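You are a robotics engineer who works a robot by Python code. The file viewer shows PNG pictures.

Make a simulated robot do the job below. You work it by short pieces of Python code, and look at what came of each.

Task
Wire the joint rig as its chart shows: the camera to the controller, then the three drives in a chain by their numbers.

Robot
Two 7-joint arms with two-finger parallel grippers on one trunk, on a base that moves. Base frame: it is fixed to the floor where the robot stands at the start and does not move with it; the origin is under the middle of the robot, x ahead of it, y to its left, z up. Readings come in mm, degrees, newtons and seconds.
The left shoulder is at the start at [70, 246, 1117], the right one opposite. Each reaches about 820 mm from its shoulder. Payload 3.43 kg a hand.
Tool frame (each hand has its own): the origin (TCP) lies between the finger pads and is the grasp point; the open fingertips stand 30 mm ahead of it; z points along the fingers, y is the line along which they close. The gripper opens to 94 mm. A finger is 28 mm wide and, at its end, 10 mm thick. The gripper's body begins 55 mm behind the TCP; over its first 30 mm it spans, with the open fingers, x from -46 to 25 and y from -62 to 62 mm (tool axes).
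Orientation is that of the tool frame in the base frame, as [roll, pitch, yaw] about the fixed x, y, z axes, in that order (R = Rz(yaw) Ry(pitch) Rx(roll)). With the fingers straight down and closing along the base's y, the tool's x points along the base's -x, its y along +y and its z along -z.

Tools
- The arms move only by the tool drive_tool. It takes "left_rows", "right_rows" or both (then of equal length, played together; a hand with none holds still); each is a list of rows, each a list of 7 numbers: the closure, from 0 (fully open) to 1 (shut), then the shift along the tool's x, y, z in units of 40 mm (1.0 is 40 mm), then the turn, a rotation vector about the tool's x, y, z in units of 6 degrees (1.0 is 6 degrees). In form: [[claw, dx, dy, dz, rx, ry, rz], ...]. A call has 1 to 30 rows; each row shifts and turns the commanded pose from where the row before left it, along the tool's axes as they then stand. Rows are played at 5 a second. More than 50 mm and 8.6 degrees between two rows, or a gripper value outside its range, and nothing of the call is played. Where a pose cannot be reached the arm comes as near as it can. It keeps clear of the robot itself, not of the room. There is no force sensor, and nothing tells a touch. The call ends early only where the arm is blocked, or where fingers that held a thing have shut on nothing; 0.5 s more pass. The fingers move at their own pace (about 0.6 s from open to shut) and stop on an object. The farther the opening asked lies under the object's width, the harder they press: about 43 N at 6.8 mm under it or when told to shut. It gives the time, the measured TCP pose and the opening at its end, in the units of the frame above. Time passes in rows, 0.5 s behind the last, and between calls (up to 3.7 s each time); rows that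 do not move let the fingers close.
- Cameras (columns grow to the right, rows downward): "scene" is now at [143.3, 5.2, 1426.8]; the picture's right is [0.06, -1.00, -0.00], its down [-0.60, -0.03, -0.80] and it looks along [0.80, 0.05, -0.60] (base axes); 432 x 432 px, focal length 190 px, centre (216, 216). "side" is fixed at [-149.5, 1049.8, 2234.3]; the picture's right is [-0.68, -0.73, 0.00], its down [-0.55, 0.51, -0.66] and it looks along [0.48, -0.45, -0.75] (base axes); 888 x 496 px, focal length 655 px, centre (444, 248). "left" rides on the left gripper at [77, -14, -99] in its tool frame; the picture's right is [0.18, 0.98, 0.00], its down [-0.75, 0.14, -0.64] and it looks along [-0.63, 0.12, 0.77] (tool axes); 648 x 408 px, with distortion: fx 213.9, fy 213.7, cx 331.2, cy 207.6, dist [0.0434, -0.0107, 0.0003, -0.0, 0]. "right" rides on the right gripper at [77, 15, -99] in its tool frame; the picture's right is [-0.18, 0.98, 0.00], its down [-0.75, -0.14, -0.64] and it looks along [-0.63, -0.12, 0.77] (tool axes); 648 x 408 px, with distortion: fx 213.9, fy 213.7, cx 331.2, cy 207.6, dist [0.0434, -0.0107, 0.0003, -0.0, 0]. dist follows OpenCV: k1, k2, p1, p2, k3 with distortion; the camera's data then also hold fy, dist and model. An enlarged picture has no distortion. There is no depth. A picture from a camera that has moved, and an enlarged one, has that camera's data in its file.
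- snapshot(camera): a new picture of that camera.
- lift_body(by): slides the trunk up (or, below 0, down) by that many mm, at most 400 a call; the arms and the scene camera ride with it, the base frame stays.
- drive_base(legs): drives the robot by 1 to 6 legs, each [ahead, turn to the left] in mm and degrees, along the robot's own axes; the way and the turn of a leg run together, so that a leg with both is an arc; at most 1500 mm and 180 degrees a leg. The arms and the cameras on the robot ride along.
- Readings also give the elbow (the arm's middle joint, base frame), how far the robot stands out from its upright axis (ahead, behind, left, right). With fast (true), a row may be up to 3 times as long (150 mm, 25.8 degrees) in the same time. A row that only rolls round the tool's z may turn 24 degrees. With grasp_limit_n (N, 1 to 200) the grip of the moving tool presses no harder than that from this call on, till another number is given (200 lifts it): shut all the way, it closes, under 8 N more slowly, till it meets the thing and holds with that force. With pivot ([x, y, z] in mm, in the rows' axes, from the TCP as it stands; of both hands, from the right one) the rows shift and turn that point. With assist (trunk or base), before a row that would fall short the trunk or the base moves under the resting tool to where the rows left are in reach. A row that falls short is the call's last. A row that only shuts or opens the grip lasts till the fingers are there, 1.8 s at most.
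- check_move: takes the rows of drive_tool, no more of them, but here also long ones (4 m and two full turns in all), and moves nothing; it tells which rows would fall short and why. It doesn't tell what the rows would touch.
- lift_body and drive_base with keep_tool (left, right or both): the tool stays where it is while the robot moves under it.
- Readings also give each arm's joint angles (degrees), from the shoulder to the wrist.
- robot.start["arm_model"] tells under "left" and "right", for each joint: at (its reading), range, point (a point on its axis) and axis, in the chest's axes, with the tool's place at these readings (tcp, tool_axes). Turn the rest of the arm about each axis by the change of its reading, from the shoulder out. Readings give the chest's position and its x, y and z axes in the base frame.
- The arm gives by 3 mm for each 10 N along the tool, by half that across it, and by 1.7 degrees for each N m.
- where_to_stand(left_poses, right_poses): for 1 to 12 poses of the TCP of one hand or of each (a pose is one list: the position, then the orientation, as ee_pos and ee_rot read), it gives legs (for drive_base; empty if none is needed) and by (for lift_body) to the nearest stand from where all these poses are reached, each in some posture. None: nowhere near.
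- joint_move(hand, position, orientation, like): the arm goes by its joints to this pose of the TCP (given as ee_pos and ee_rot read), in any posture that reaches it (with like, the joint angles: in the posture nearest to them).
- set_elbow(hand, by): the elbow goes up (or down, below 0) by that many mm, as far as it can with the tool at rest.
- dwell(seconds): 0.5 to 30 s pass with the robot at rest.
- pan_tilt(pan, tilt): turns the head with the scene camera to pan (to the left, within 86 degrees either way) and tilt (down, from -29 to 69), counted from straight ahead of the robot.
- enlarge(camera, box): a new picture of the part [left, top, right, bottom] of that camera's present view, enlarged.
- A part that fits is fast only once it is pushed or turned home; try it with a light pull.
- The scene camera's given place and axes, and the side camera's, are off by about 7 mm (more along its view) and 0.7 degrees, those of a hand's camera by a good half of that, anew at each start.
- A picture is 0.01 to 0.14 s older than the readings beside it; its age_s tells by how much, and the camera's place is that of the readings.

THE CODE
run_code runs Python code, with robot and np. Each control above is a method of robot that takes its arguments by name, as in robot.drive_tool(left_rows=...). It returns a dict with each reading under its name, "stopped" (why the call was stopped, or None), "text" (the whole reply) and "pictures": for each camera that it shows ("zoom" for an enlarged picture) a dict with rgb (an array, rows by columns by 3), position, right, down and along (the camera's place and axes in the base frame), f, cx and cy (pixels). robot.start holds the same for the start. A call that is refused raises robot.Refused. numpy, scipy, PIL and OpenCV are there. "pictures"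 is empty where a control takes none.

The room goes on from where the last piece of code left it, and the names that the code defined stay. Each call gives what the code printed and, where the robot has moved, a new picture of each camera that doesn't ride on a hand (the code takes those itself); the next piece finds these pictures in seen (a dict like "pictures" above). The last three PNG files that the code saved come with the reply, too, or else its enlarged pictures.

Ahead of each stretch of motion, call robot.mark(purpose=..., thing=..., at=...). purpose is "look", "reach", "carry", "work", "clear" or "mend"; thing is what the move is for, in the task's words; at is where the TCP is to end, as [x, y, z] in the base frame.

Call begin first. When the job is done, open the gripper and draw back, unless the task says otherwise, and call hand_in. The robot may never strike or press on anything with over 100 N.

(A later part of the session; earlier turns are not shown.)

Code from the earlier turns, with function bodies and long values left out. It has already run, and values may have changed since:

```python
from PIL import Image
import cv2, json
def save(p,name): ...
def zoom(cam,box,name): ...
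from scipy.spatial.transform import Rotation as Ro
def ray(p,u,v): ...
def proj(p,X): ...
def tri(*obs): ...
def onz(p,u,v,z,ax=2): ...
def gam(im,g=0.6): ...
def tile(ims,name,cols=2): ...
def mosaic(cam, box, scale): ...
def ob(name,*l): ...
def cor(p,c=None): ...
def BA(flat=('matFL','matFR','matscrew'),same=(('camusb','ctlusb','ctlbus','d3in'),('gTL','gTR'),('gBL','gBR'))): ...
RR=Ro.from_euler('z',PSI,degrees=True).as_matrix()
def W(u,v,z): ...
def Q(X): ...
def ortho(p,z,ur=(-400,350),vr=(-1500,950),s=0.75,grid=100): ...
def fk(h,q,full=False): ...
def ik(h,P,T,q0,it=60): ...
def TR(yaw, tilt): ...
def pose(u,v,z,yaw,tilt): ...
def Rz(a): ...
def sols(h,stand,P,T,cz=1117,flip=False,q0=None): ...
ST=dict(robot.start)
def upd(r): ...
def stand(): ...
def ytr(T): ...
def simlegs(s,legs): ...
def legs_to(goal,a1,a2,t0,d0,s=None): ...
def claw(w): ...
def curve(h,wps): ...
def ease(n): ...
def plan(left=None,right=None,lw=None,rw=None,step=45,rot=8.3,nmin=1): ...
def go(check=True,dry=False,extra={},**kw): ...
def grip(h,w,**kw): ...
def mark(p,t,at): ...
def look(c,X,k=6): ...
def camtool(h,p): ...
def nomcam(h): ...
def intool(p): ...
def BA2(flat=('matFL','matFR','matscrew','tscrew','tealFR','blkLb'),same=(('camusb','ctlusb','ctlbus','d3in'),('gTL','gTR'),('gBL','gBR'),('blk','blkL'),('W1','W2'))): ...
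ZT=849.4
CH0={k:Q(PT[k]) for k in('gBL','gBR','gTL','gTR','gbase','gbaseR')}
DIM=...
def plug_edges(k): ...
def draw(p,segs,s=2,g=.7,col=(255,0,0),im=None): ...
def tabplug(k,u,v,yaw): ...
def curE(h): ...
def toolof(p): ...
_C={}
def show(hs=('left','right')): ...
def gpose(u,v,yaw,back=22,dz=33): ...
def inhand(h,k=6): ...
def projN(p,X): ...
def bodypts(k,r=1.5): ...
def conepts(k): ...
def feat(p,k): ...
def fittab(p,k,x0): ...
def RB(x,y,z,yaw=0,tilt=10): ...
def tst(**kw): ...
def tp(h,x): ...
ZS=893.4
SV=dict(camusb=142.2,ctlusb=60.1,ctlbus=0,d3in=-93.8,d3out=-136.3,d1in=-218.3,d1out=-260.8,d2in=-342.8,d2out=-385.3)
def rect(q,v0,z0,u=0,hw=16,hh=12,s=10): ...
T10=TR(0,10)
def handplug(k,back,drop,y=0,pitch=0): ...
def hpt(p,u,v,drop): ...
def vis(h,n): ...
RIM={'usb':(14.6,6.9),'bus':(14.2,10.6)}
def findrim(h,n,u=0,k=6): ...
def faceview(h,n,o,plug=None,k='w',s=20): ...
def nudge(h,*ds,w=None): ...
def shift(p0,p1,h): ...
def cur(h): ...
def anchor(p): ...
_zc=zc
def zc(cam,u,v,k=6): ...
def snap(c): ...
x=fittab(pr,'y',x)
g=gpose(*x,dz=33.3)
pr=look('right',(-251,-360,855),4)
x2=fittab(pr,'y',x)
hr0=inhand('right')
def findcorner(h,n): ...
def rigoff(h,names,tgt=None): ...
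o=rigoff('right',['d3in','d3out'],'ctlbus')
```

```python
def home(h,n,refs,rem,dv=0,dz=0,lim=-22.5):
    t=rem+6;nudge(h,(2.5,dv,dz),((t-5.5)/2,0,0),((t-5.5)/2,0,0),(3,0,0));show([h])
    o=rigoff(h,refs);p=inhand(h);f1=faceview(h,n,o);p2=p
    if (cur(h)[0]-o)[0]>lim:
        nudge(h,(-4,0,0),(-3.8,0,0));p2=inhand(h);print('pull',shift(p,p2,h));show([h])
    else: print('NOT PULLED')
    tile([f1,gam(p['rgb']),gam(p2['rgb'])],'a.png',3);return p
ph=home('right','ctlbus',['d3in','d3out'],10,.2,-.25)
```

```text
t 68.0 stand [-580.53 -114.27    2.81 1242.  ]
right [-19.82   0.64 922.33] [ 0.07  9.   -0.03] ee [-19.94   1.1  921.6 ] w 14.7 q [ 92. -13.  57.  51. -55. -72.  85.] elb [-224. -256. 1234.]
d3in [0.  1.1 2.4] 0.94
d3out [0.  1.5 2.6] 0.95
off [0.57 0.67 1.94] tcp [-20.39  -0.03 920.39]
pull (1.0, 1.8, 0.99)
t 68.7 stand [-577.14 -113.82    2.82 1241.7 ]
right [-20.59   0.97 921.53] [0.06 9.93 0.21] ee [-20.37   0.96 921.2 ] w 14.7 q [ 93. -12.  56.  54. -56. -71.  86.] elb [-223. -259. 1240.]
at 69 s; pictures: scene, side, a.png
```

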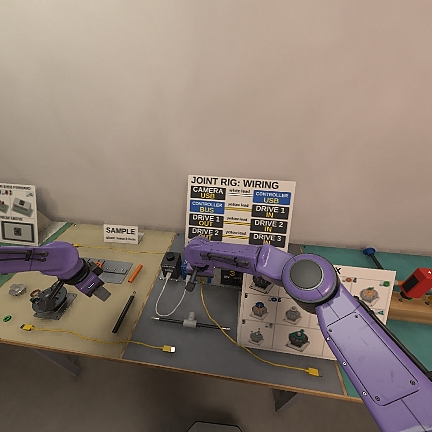

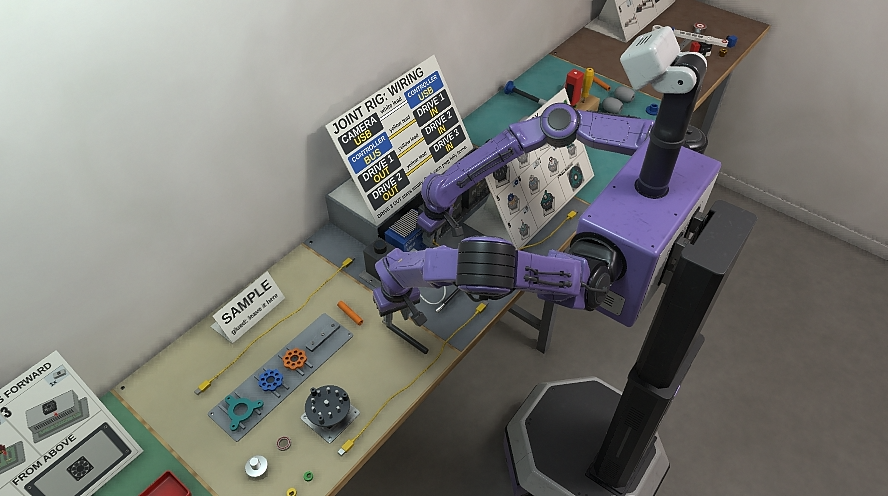

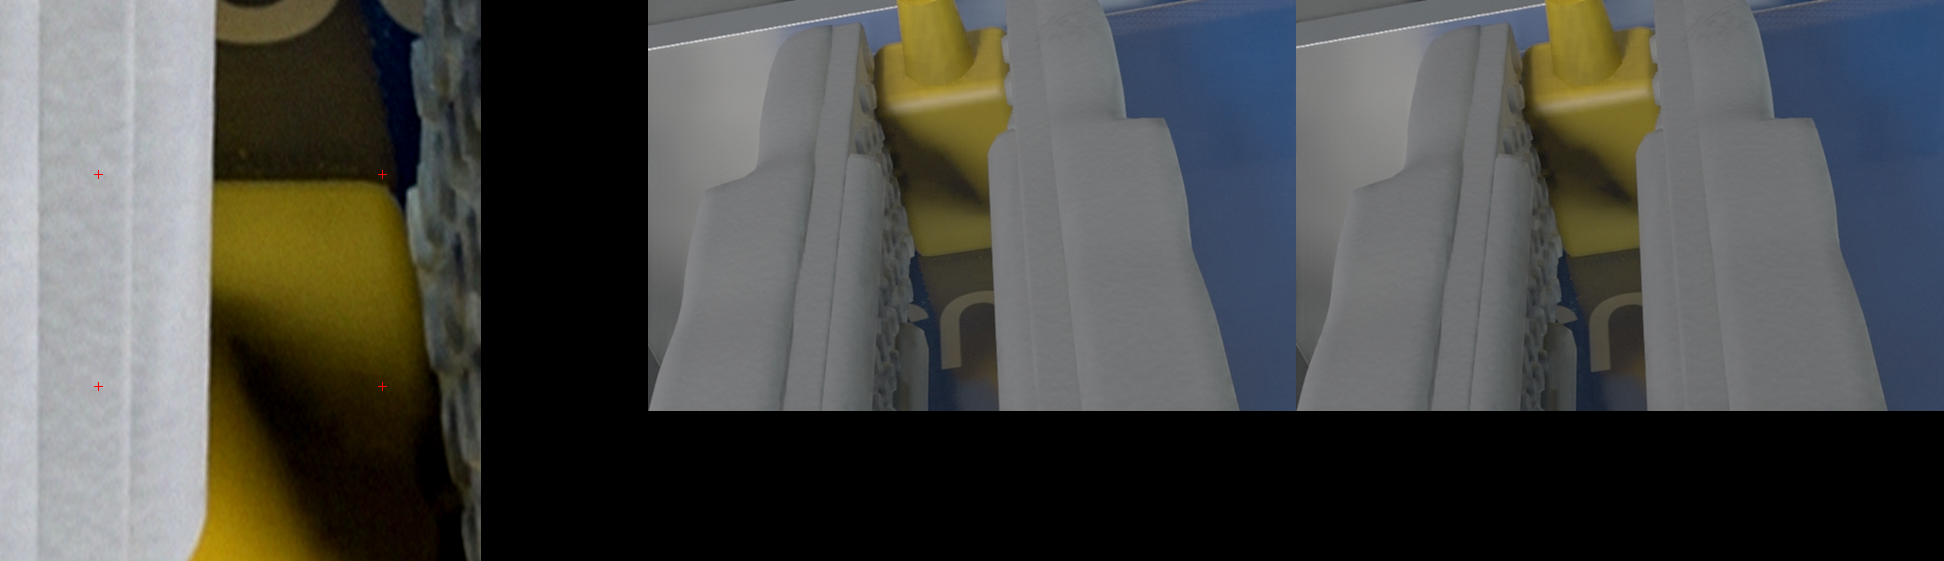

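```python
print(CH0)
dB=np.array([.5,0,.866]);nB=np.array([-.866,0,.5]);TC=Ro.from_matrix(np.array([[0,-1,0],nB,-dB]).T).as_matrix()
top=(CH0['gTL']+CH0['gTR'])/2;GC=top-2*nB-15*dB;print(GC,ytr(TC))
mark('clear','first yellow lead',(-50,0,990))
grip('right',32)
mark('reach','gearbox chart in front of the drives',GC)
if go(right=[((-35,0,970),T10),((-95,-40,1110),TR(25,5)),((-55,-230,1190),Rz(-22)@Ro.from_euler('y',-8,degrees=True).as_matrix()@TC),(GC+65*dB,TC)],rw=40):
    show(['right'])
    pr=snap('right');pz=look('right',top,3);ps=look('scene',(-150,-200,900),2.5)
    segs=[(W(*CH0['gTL']),W(*top)),(W(*top),W(*(top+[0,-60,0])))]
    tile([pr['rgb'],draw(cor(pz),segs,s=1),ps['rgb']],'a.png',3)
```

```text
{'gBL': array([-210.62, -146.91,  855.33]), 'gBR': array([-209.82, -565.78,  854.99]), 'gTL': array([ -60.6 , -146.71, 1114.06]), 'gTR': array([ -59.63, -565.95, 1113.9 ]), 'gbase': array([ -19.  , -147.  ,  851.68]), 'gbaseR': array([ -17.75, -564.92,  852.07])}
[ -65.88 -356.33 1099.99] [90. -0. 30.]
right width 31.6
["right joints allow a turn about the tool's z of: [230.0, -190.0]"]
t 73.5 stand [-579.01 -114.98    2.81 1239.8 ]
right [ -34.23 -354.7  1157.07] [89.95  0.12 29.84] ee [ -34.38 -354.31 1156.4 ] w 39.5 q [ 114.   33.   61.   64.    9. -148.   -1.] elb [-251. -481. 1335.]
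at 74 s; pictures: scene, side, a.png
```

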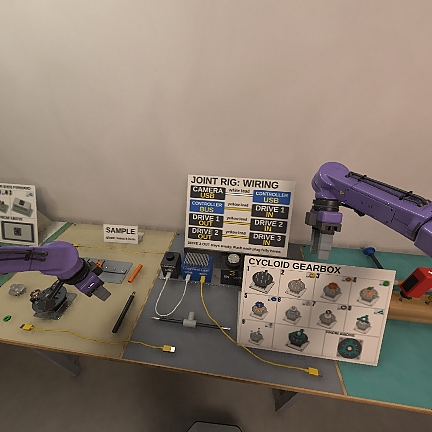

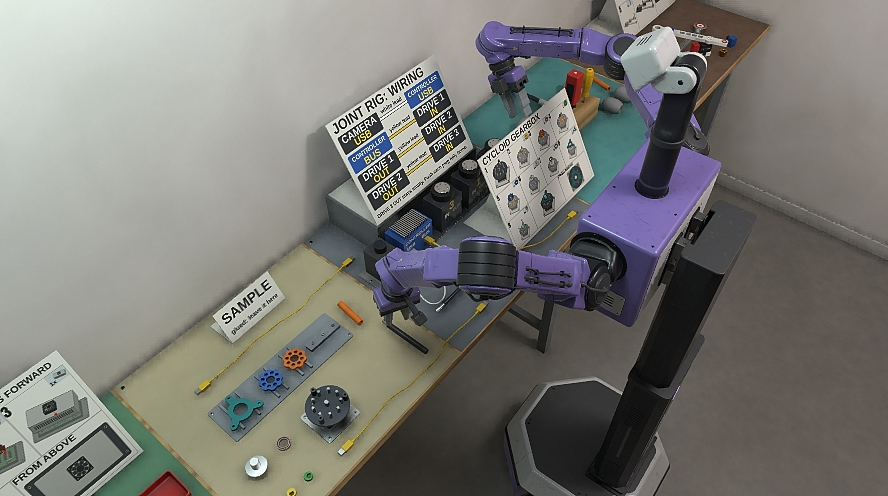

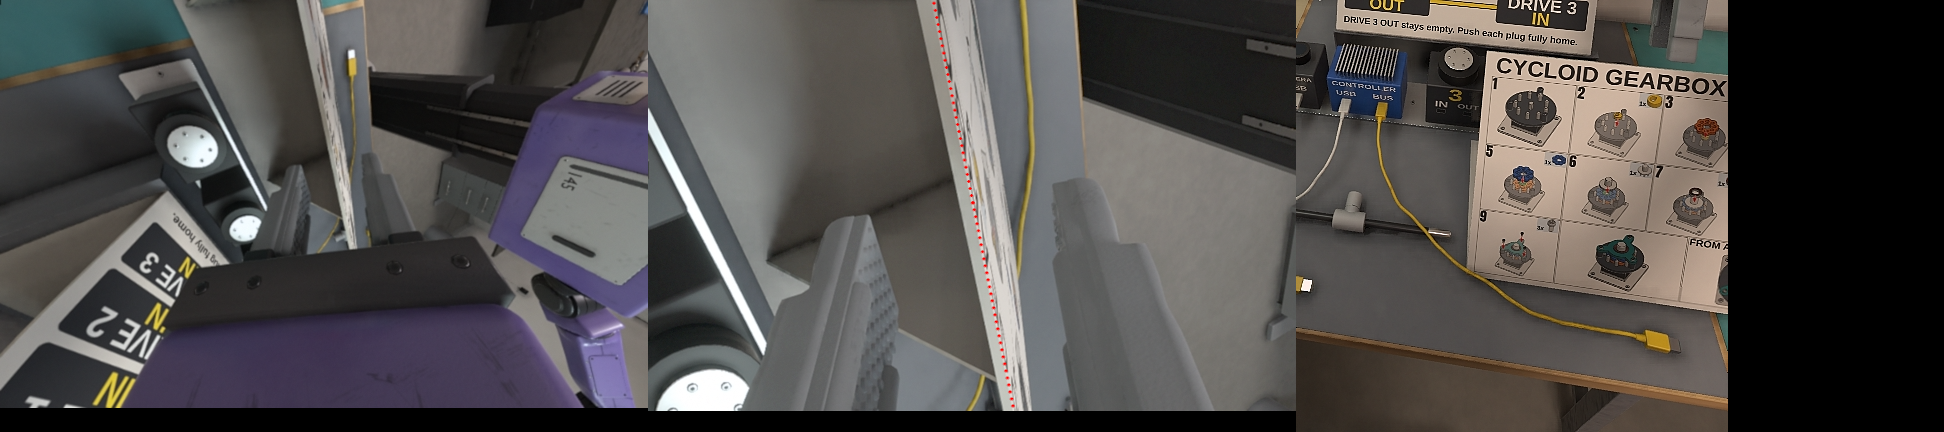

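```python
go(right=[(GC,TC)],rw=24,step=25);show(['right'])
pz=inhand('right',3)
o_,d_=ray(cor(intool(pz)),324,205)
segs=[(np.array([-40,y,-15.]),np.array([50,y,-15.])) for y in(-2,2)]
Image.fromarray(draw(cor(intool(pz)),segs,s=1.5)).save('a.png')
def cpath(P,L): return [(P+np.array(d,float),TC) for d in L]
CP=[(2,-55,9),(-10,-64,45),(-68,-76,52),(-98,-200,48),(-103,-365,22),(-103,-365,0)]
tst(right=cpath(GC,CP),step=30)
```

```text
["right joints allow a turn about the tool's z of: [240.0, -190.0]"]
t 74.9 stand [-578.97 -114.68    2.81 1239.8 ]
right [ -67.02 -355.69 1100.85] [90.08 -0.09 30.32] ee [ -67.16 -355.79 1100.5 ] w 23.8 q [ 110.   41.   64.   77.   -5. -135.   -4.] elb [-262. -515. 1308.]
23 every row is in reach
at 75 s; pictures: scene, side, a.png
```

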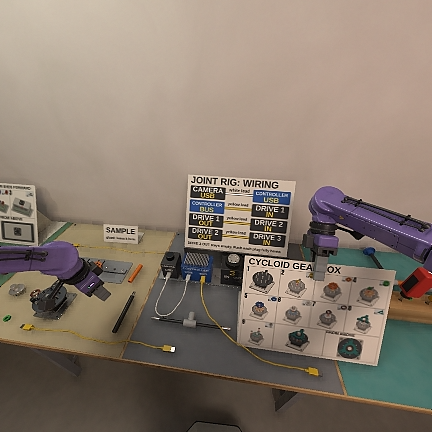

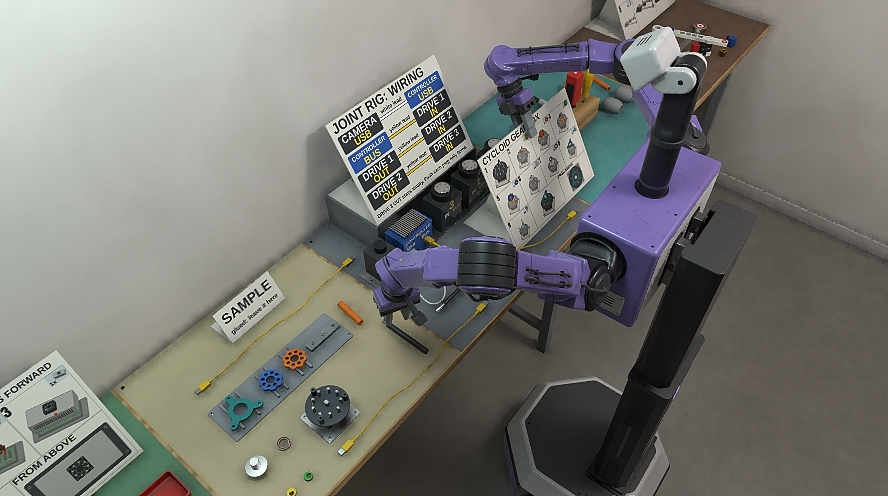

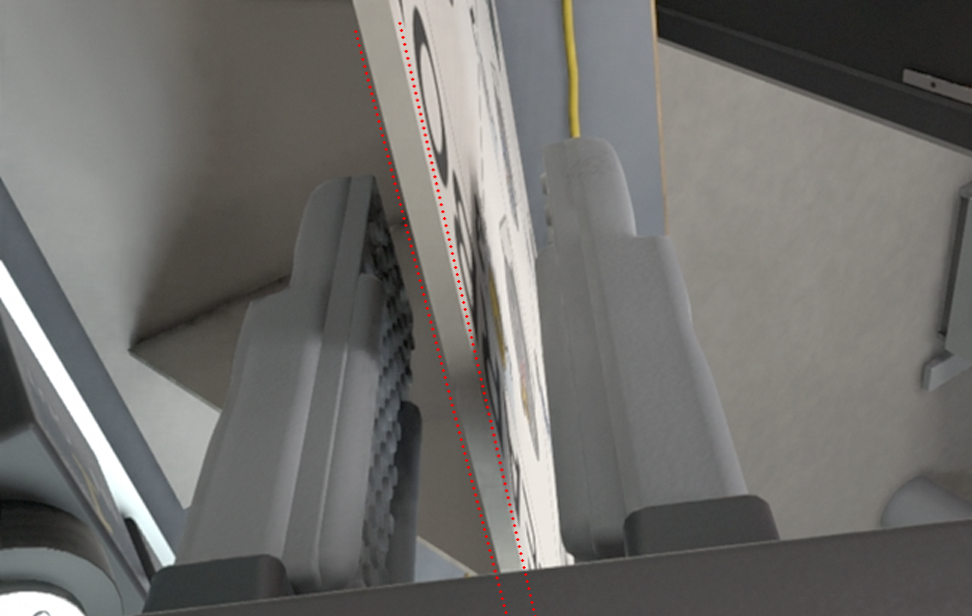

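```python
s0=look('scene',CH0['gBL'],10);s0r=look('scene',CH0['gBR'],10)
grip('right',0);PG=cur('right')[0].copy()
mark('carry','gearbox chart, set aside',PG+[-103,-365,0])
nudge('right',(0,-2,3),(0,-3,3));show(['right'])
s1=look('scene',CH0['gBL'],10);s1r=look('scene',CH0['gBR'],10)
tile([s0['rgb'],s1['rgb'],s0r['rgb'],s1r['rgb']],'a.png',4)
```

```text
right width 7.2
t 76.6 stand [-578.5  -114.95    2.81 1240.9 ]
right [ -65.34 -362.   1105.24] [90.01 -0.16 29.79] ee [ -65.96 -361.9  1105.1 ] w 7.2 q [ 109.   42.   66.   77.   -6. -137.   -3.] elb [-263. -520. 1305.]
at 77 s; pictures: scene, side, a.png
```

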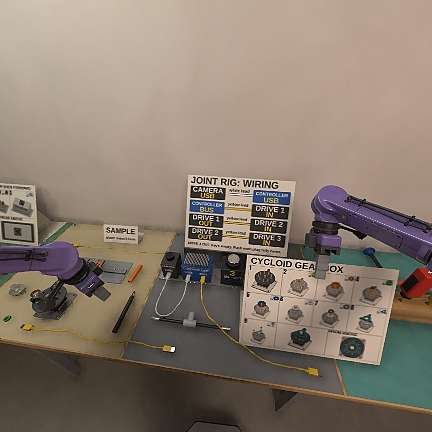

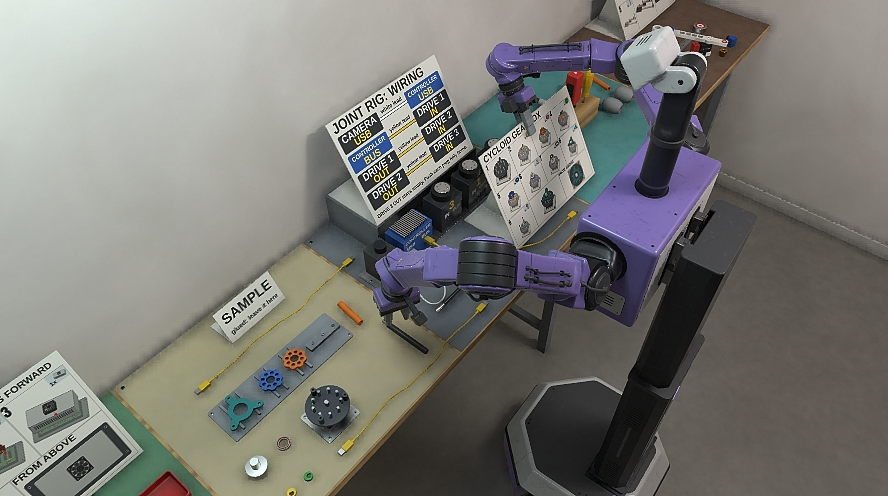

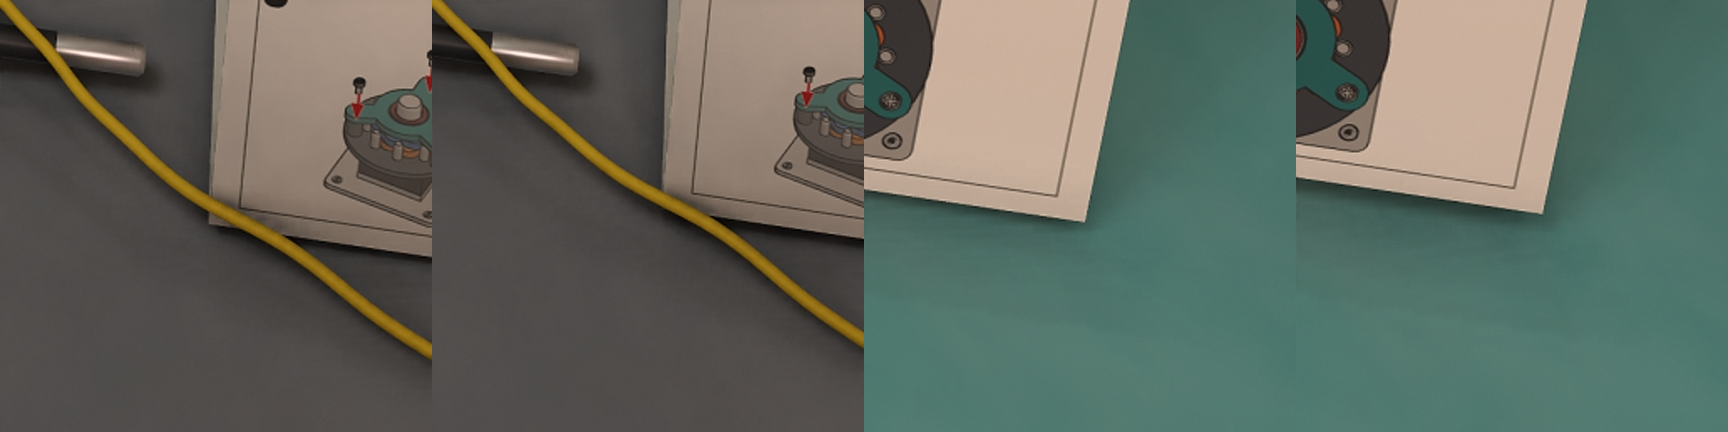

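```python
go(right=cpath(PG,CP[:4]+[(-105,-365,16)]),step=30);show(['right'])
ps=look('scene',(-200,-700,900),2.5);pd=look('side',(-150,-850,870),5);pr=snap('right')
tile([ps['rgb'],pd['rgb'][:,100:788],pr['rgb']],'a.png',3)
```

```text
["right joints allow a turn about the tool's z of: [280.0, -140.0]"]
t 81.6 stand [-578.66 -115.43    2.81 1240.7 ]
right [-171.26 -722.57 1118.48] [89.94 -0.25 30.28] ee [-172.   -722.65 1117.9 ] w 7.2 q [ 144.   69.   21.   66.  -16. -146.  -46.] elb [-394. -621. 1317.]
at 82 s; pictures: scene, side
```

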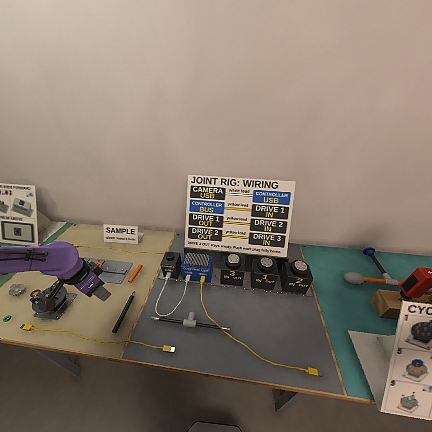

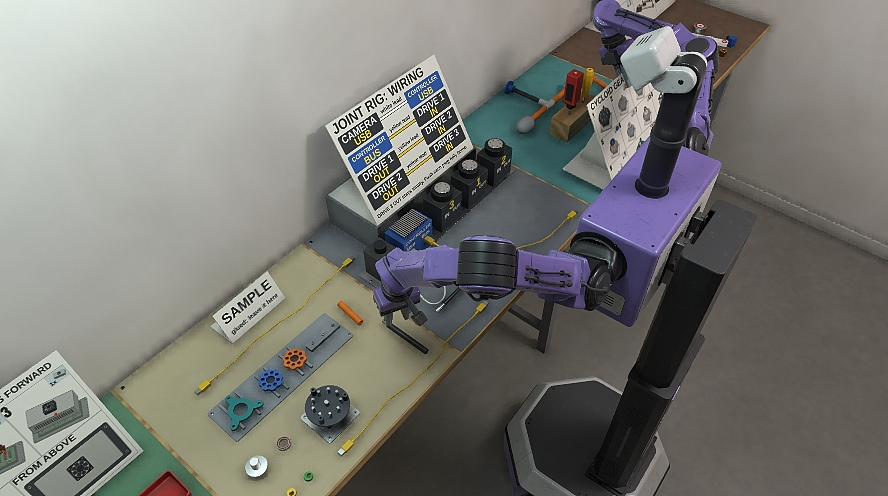

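```python
pr2=look('right',(-120,-890,870),2.5)
tile([pd['rgb'][:,100:788],pr['rgb']],'a.png',2)
print(Q(onz(cor(snap('side')),562,169,ZT+20)))
```

```text
[-122.93 -511.53  869.4 ]
at 82 s; pictures: a.png
```

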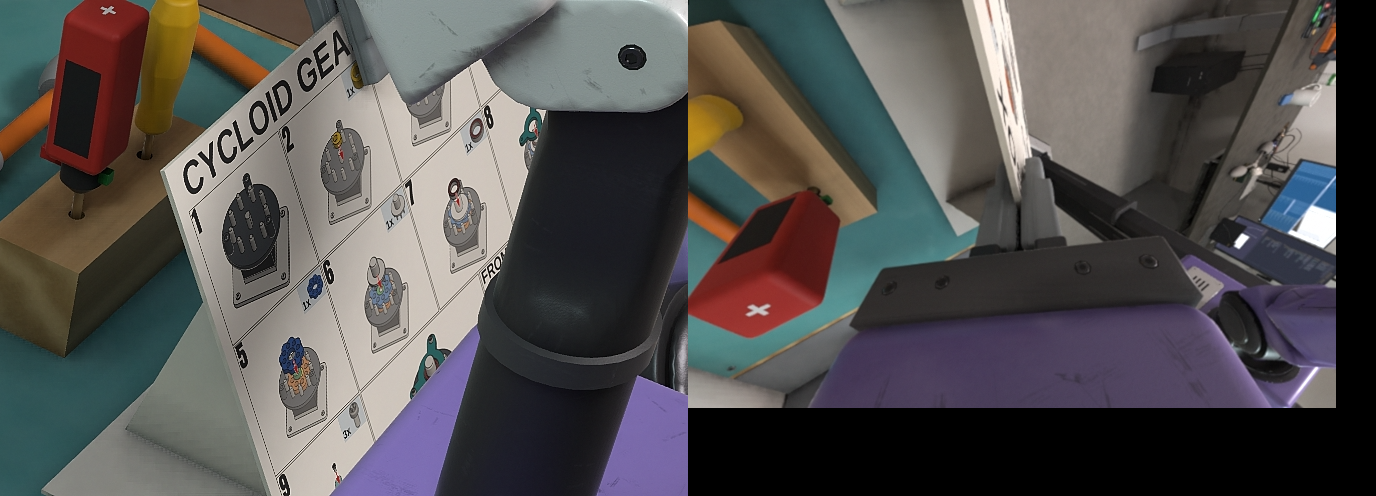

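```python
P=cur('right')[0];go(right=[((P[0],P[1],PG[2]-.5),TC)],step=10);PARK=cur('right')[0].copy();print(PG,PARK)
mark('clear','gearbox chart',PARK+80*dB)
grip('right',36)
sc=snap('scene');c=Q(onz(cor(sc),318,372,ZT+8));xB=fittab(look('scene',c,8),'y',[c[0],c[1],-90]);print(xB)
go(right=[(PARK+80*dB,TC)])
g=gpose(*xB);mark('reach','first yellow lead, free plug',g[0])
if go(left=[((-195,60,1010),TR(-55,10)),((-240,-280,975),TR(-83,10)),(g[0]+[0,0,42],g[1])],lw=36):
    show()
    pl=look('left',(xB[0],xB[1]+10,855),5);x=fittab(pl,'y',xB);print(x)
    pd=look('scene',(0,-280,ZS+20),5)
    tile([draw(cor(pl),tabplug('y',*x),s=1.3),gam(pd['rgb'],.8)],'a.png')
```

```text
["right joints allow a turn about the tool's z of: [280.0, -140.0]"]
[ -66.51 -356.09 1100.87] [-171.86 -722.48 1100.85]
right width 36.2
[-250.98 -383.39  -93.5 ]
["right joints allow a turn about the tool's z of: [270.0, -130.0]"]
18 rows CHECK: left hand would fall short: row 17 (row 17: the arm would meet the robot's body; short by 28.0 mm and 3.0 degrees; the last pose is in reach with the trunk moved by -50.0 mm; with assist the robot looks for a place from which the rows are in reach)
at 84 s; pictures: scene, side, 527_zoom.png
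```

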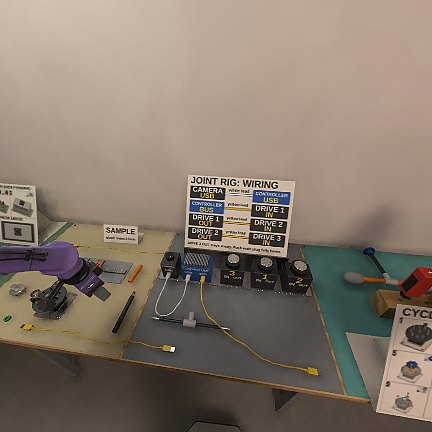

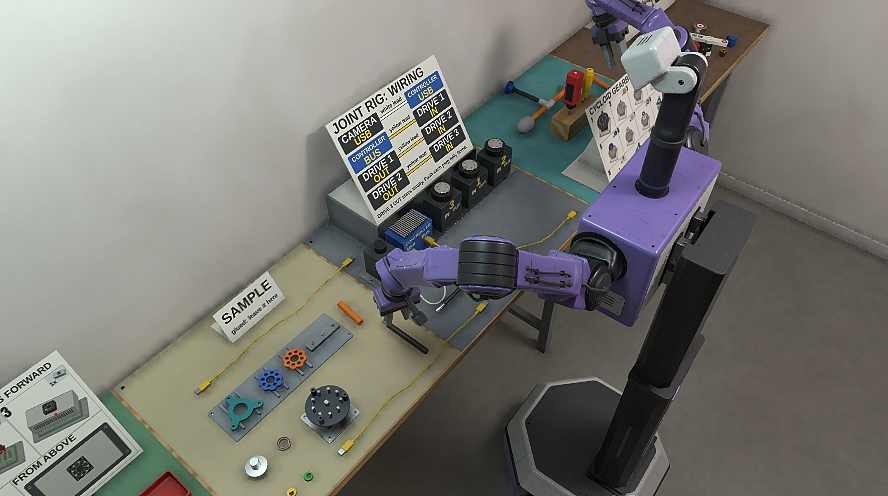

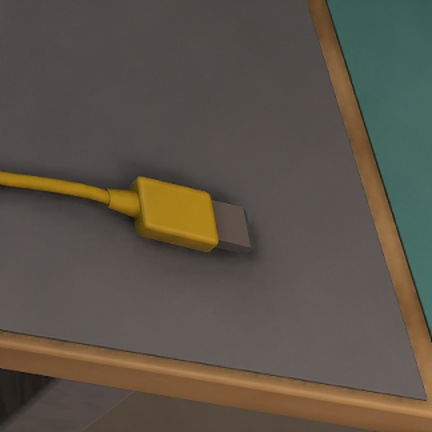

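```python
tst(left=[((-195,60,1010),TR(-55,10)),((-240,-280,975),TR(-83,10)),(g[0]+[0,0,42],g[1]),g])
rows=plan(right=[((-130,-480,1200),TR(30,5)),((-170,-370,1020),TR(-50,10)),(g[0]+[5,0,42],g[1]),g],rot=8.5);print(len(rows['right_rows']))
rows=plan(right=[((-130,-480,1200),TR(30,5)),((-170,-370,1020),TR(-50,10)),(g[0]+[5,0,42],g[1]),g],rot=12,step=60);print(robot.check_move(**rows)['text'])
print(robot.where_to_stand(left_poses=[pose(*g[0],-93,10),pose(-22,-218,921,0,10),pose(-240,-280,975,-83,10)])['text'])
print('left leg',Q(onz(cor(dict(robot.start['pictures']['scene'],cam='scene')),60,350,0)))
```

```text
21 left hand would fall short: row 18 (row 18: the arm would meet the robot's body; short by 23.0 mm and 3.0 degrees; the last pose is in reach with the trunk moved by -100.0 mm; with assist the robot looks for a place from which the rows are in reach)
33
every row is in reach
legs: [[0.0, -45.0], [106.1, 0.0], [0.0, 45.0]]
by: 0.0
left leg [-206.92  815.      0.  ]
at 84 s; pictures: scene, side
```

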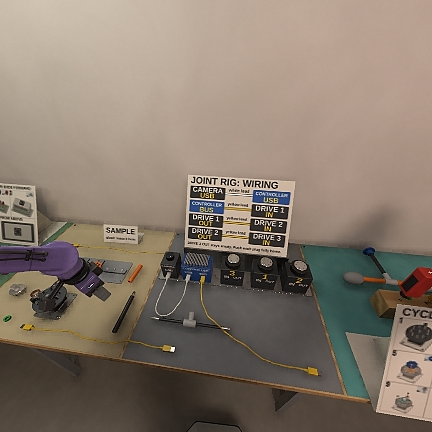

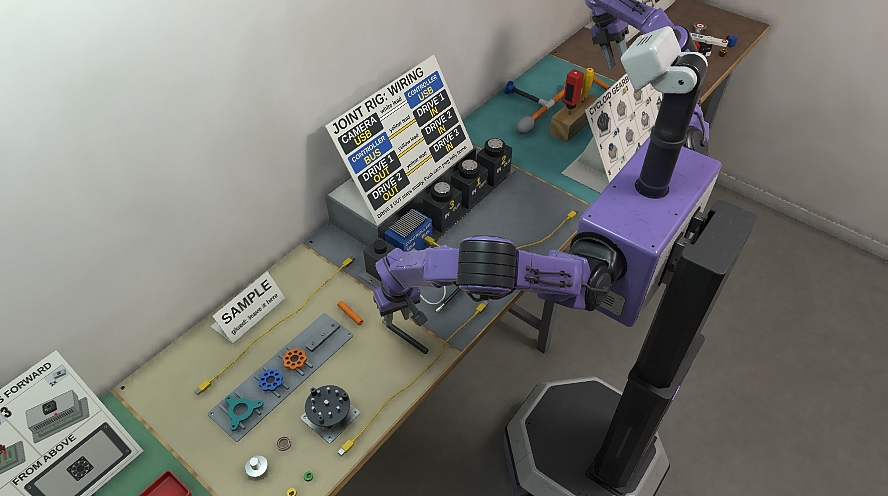

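```python
mark('reach','first yellow lead, free plug',g[0])
if go(right=[((-130,-480,1200),TR(30,5)),((-170,-370,1020),TR(-50,10)),(g[0]+[5,0,42],g[1])],rw=36,rot=8.5):
    show(['right'])
    pr=look('right',(xB[0],xB[1]+10,855),5);x=fittab(pr,'y',xB);print(x)
    pd=look('side',(0,-280,ZS+20),7)
    tile([draw(cor(pr),tabplug('y',*x),s=1.3),gam(pd['rgb'],.8)],'a.png')
```

```text
["right joints allow a turn about the tool's z of: [100.0, -360.0]"]
t 90.3 stand [-579.03 -114.37    2.8  1242.9 ]
right [-247.31 -360.53  921.15] [-93.3   10.29  -0.07] ee [-247.62 -360.16  920.7 ] w 36.2 q [139.  -2.   3. 137. -67. -13. 174.] elb [-285. -333. 1441.]
[-250.46 -382.54  -94.67]
at 90 s; pictures: scene, side, a.png
```

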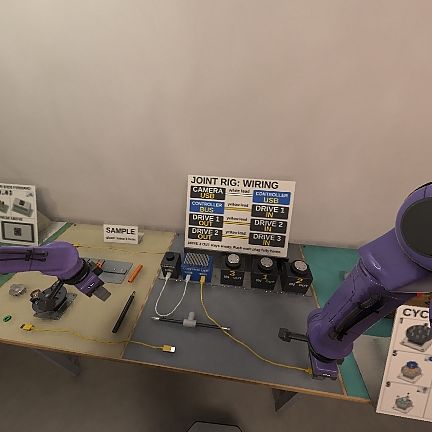

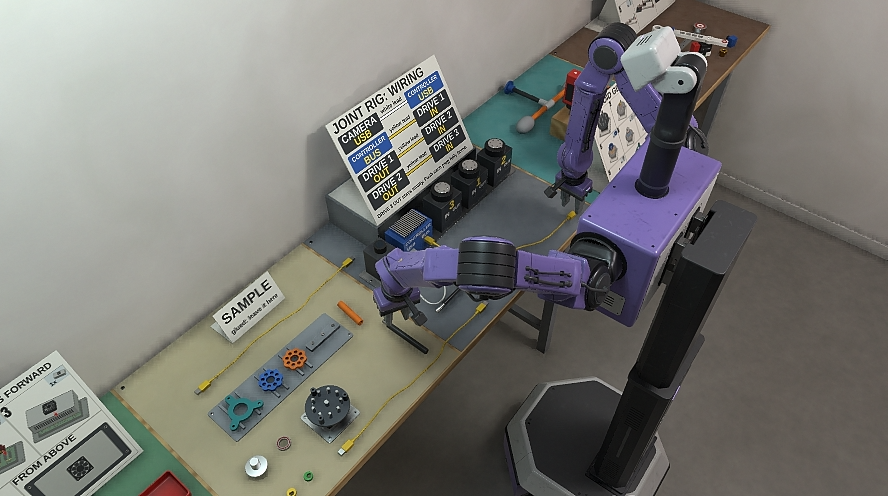

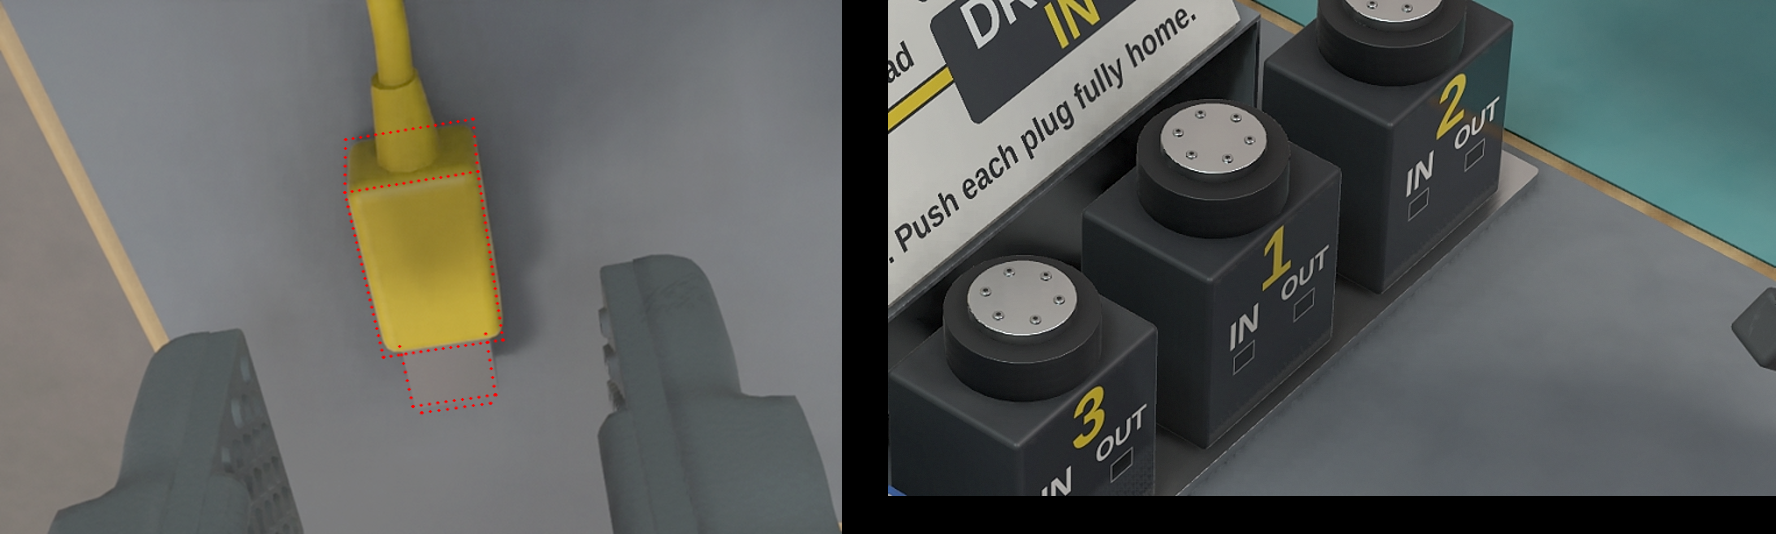

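```python
for n in('d3in','d3out','d1in','d1out','d2in','d2out'):
    print(n,[(r[0]-[0,SV[n],ZS],round(r[1],2)) for r in(findrim('side',n),findrim('scene',n))])
def descend(h,x,k='y',back=22,tol=1.8):
    g=gpose(*x,back=back,dz=33.3)
    if not go(**{h:[g],h[0]+'w':30},step=20): return
    show([h]);c=np.r_[x[:2],855]+Rz(x[2])@[-10,0,0]
    p=look(h,c,4);x2=fittab(p,k,x);e=Rz(-x[2])@(gpose(*x2,back=back,dz=33.3)[0]-cur(h)[0]);print(x2,'err fwd,left,up',e)
    if np.abs(e).max()<tol: grip(h,0)
    q=inhand(h);dr=cur(h)[0][2]-ZT-DIM[k]['Hb']/2;print('drop',dr)
    tile([draw(cor(p),tabplug(k,*x2),s=1.2),draw(cor(intool(q)),handplug(k,back+e[0],dr,.3 if h=='left' else -.3),s=1.2)],'a.png' if h=='right' else 'b.png')
descend('right',x)
```

```text
d3in [(array([0. , 0.7, 0.9]), 0.88), (array([0. , 0.8, 0.2]), 0.8)]
d3out [(array([0. , 0.8, 1.1]), 0.84), (array([0. , 0.7, 0.3]), 0.79)]
d1in [(array([0. , 0.6, 1.5]), 0.82), (array([0. , 0.2, 0.6]), 0.8)]
d1out [(array([0. , 0.7, 1.6]), 0.82), (array([0. , 0.1, 0.7]), 0.8)]
d2in [(array([0. , 0.6, 2. ]), 0.81), (array([ 0. , -0.3,  1. ]), 0.8)]
d2out [(array([0. , 0.7, 2.2]), 0.81), (array([ 0. , -0.4,  1.1]), 0.81)]
["right joints allow a turn about the tool's z of: [200.0, -40.0]"]
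t 91.5 stand [-579.06 -115.37    2.81 1241.3 ]
right [-249.81 -359.04  882.5 ] [-94.87   9.85  -0.12] ee [-250.18 -358.91  882.  ] w 30.1 q [130. -14.  -1. 133. -66.   1. 174.] elb [-269. -276. 1402.]
[-252.05 -381.96  -95.32] err fwd,left,up [ 1.03 -0.12  0.2 ]
right width 14.7
drop 27.355910256533775
at 93 s; pictures: scene, side, a.png
```

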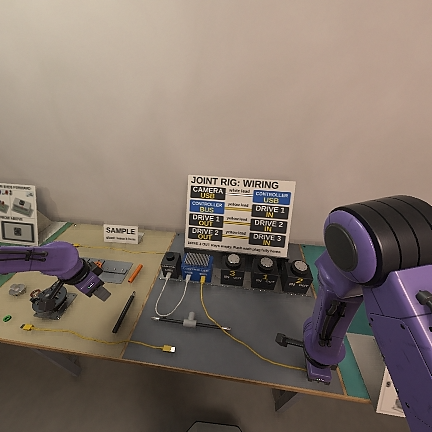

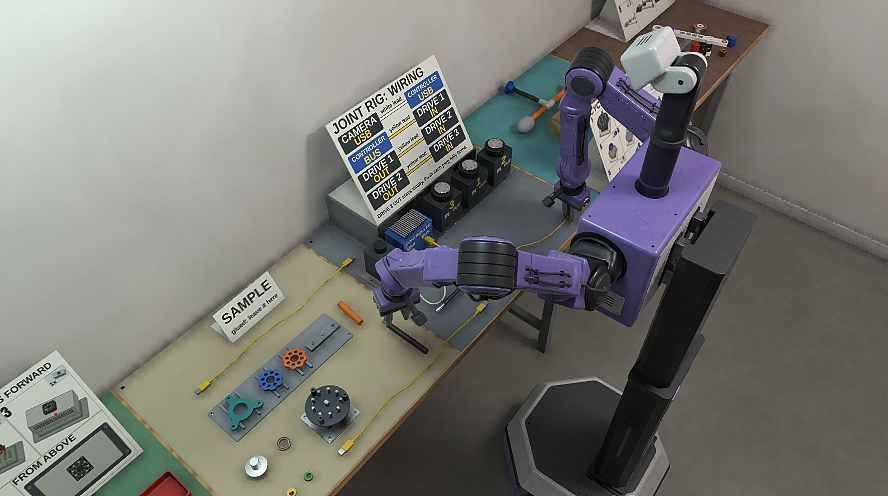

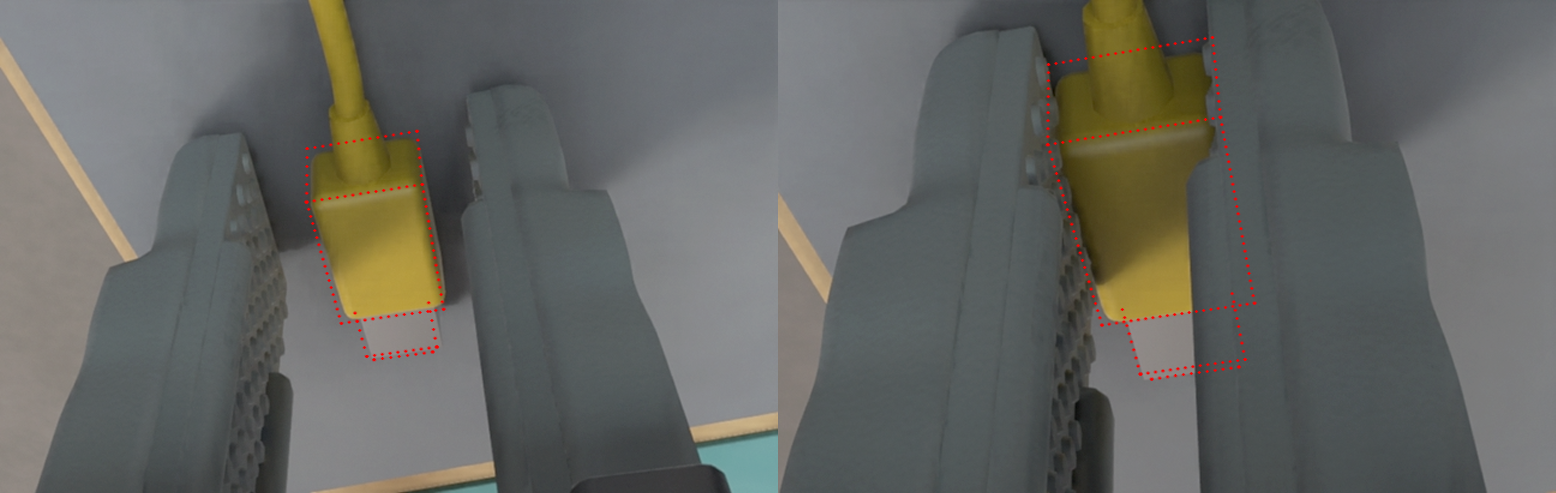

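```python
hr0=inhand('right')
mark('carry','first yellow lead, plug for DRIVE 1 IN',(-23,-218,921))
if go(right=[((-232,-352,925),TR(-84,10)),((-150,-290,950),TR(-42,10)),((-62,-222,928),TR(-4,10)),((-42,-217.8,921.8),T10)],step=36):
    show(['right'])
    o=rigoff('right',['d1out','d2in','d2out','d3in'],'d1in')
    p=inhand('right');pd=look('side',(0,-220,ZS+60),9)
    tile([faceview('right','d1in',o),draw(cor(intool(p)),handplug('y',23.6,27.2,-.3),s=1),pd['rgb'][:,120:768]],'a.png',3)
```

```text
["right joints allow a turn about the tool's z of: [150.0, -260.0]"]
t 96.5 stand [-579.41 -115.73    2.81 1241.3 ]
right [ -38.25 -221.32  921.66] [-0.15 10.37 -0.04] ee [ -38.28 -221.02  921.4 ] w 14.7 q [117.  14.  31.  96. -60. -42.  77.] elb [-228. -398. 1348.]
d1out not seen 0.1
d2in [0.  0.6 3.2] 0.94
d2out [0.  1.2 3.4] 0.92
d3in [ 0.  -1.3  2.4] 0.96
d1in [ 0.  -0.5  2.7] 0.95
off [ 1.17 -0.6   1.85] tcp [ -39.42 -220.73  919.82]
at 96 s; pictures: scene, side, a.png
```

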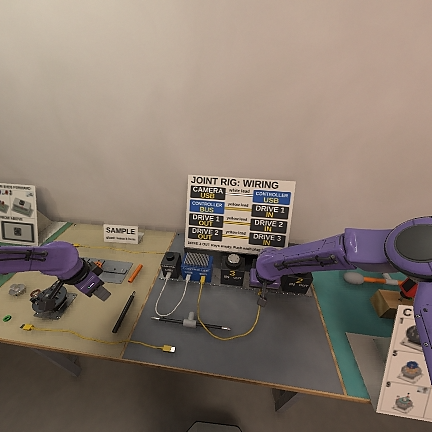

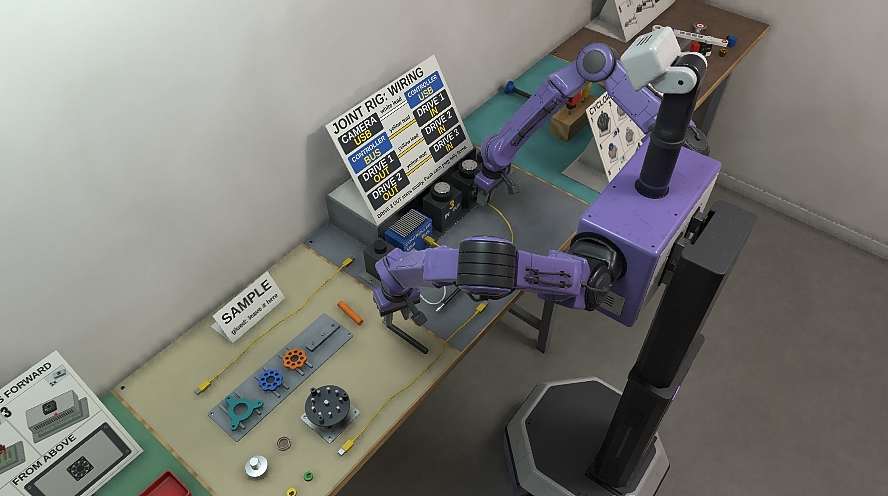

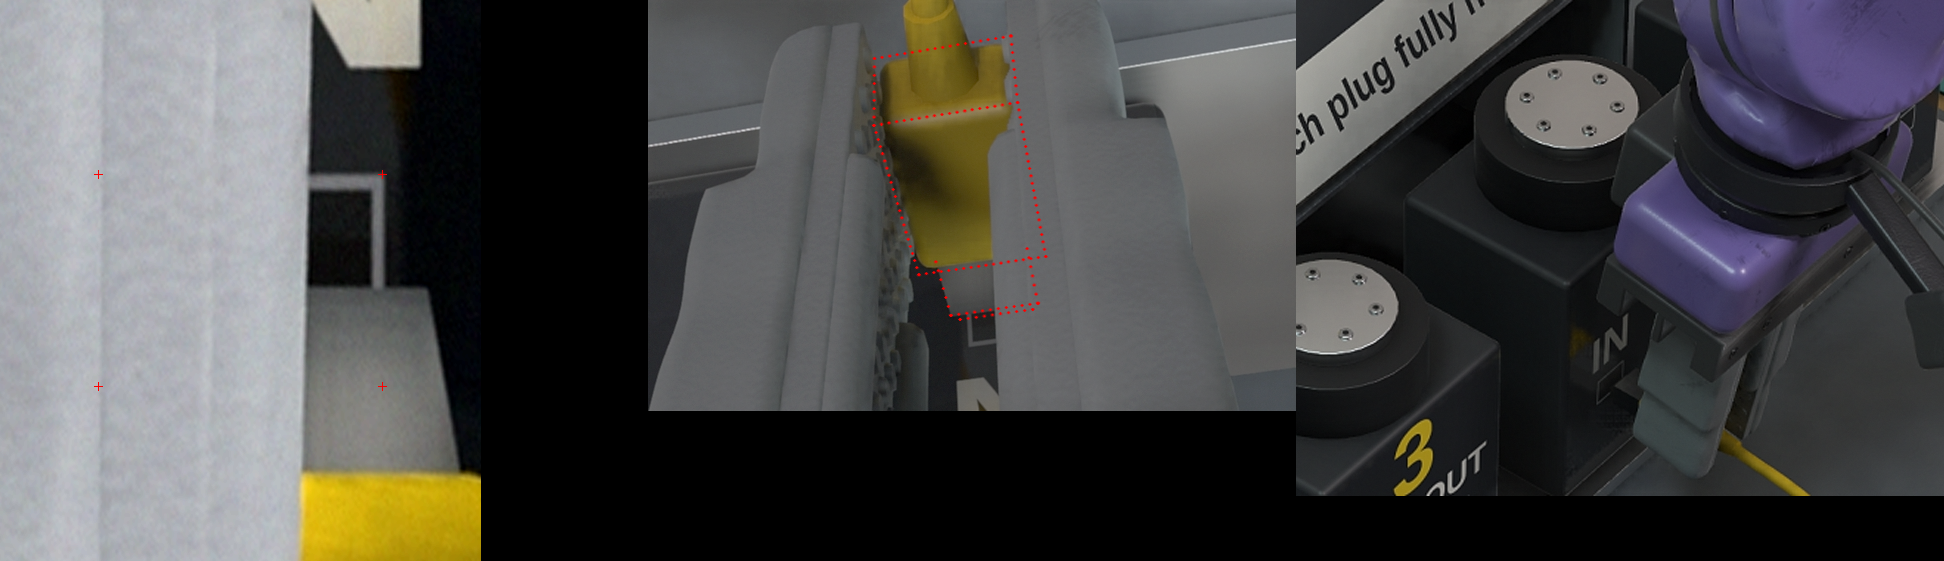

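```python
mark('work','yellow plug into DRIVE 1 IN',(-23,-218,921))
nudge('right',(0,2.7,.6),(1.2,0,0),(2.5,0,0),(2.8,0,0));show(['right'])
o=rigoff('right',['d2in','d2out','d3in'],'d1in')
Image.fromarray(faceview('right','d1in',o)).save('a.png')
```

```text
t 97.5 stand [-579.44 -115.93    2.8  1241.2 ]
right [ -33.7  -217.49  922.88] [-0.19 10.19 -0.01] ee [ -34.03 -217.86  922.6 ] w 14.7 q [116.  13.  32.  94. -58. -43.  76.] elb [-224. -395. 1345.]
d2in [0.  1.2 3.1] 0.93
d2out [0.  1.9 3.2] 0.92
d3in [ 0.  -0.3  2.4] 0.95
d1in [0.  0.1 2.7] 0.94
off [1.03 0.04 1.9 ] tcp [ -34.72 -217.54  920.99]
at 98 s; pictures: scene, side, a.png
```

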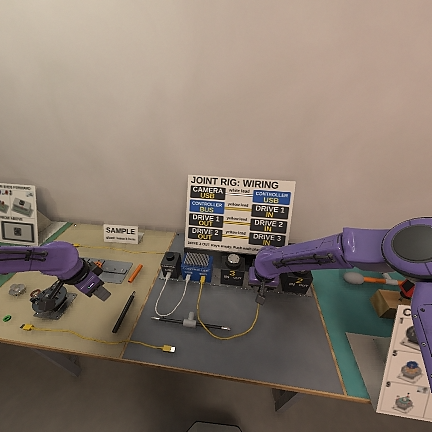

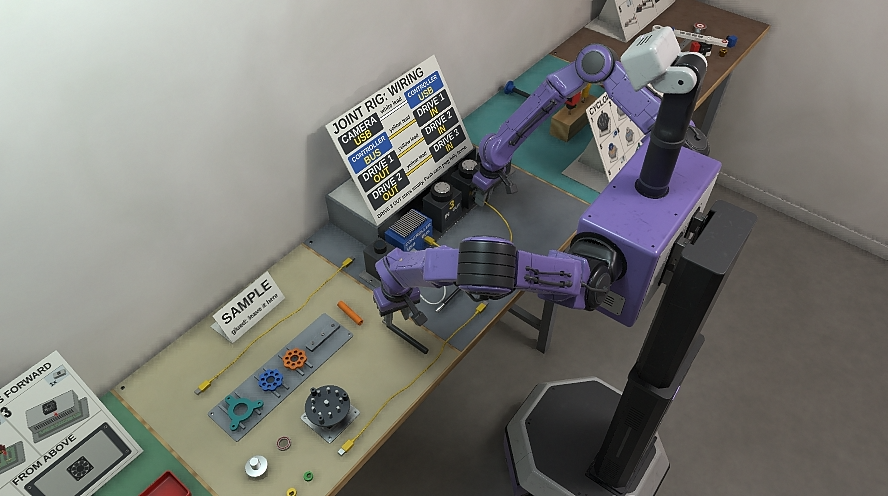

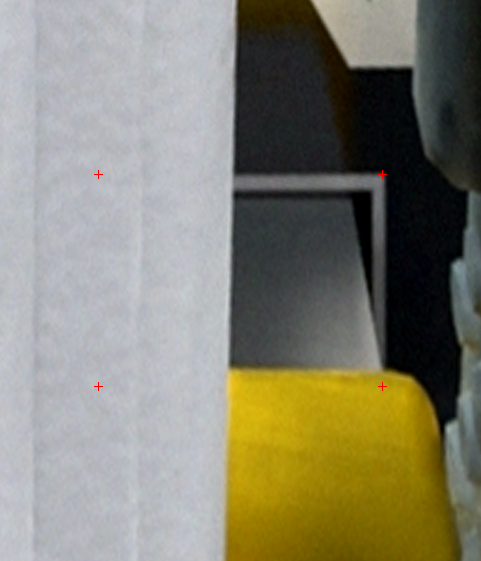

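```python
ph=home('right','d1in',['d2in','d2out','d3in'],11,-.3,0,lim=-24.6)
```

```text
t 98.7 stand [-580.18 -114.72    2.79 1241.2 ]
right [ -22.51 -217.83  922.27] [-0.23  9.4  -0.1 ] ee [ -22.38 -217.5   921.6 ] w 14.7 q [114.  13.  33.  90. -55. -46.  72.] elb [-222. -396. 1335.]
d2in [0.  1.1 2.1] 0.94
d2out [0.  1.6 2.2] 0.92
d3in [ 0.  -0.7  1.6] 0.95
off [0.89 0.14 1.11] tcp [ -23.4  -217.97  921.16]
pull (0.2, 0.8, 0.99)
t 99.5 stand [-577.61 -115.06    2.82 1242.2 ]
right [ -22.33 -217.59  922.11] [-0.15 10.12 -0.02] ee [ -22.67 -217.46  921.3 ] w 14.7 q [114.  14.  33.  91. -57. -45.  74.] elb [-224. -398. 1335.]
at 100 s; pictures: scene, side, a.png
```

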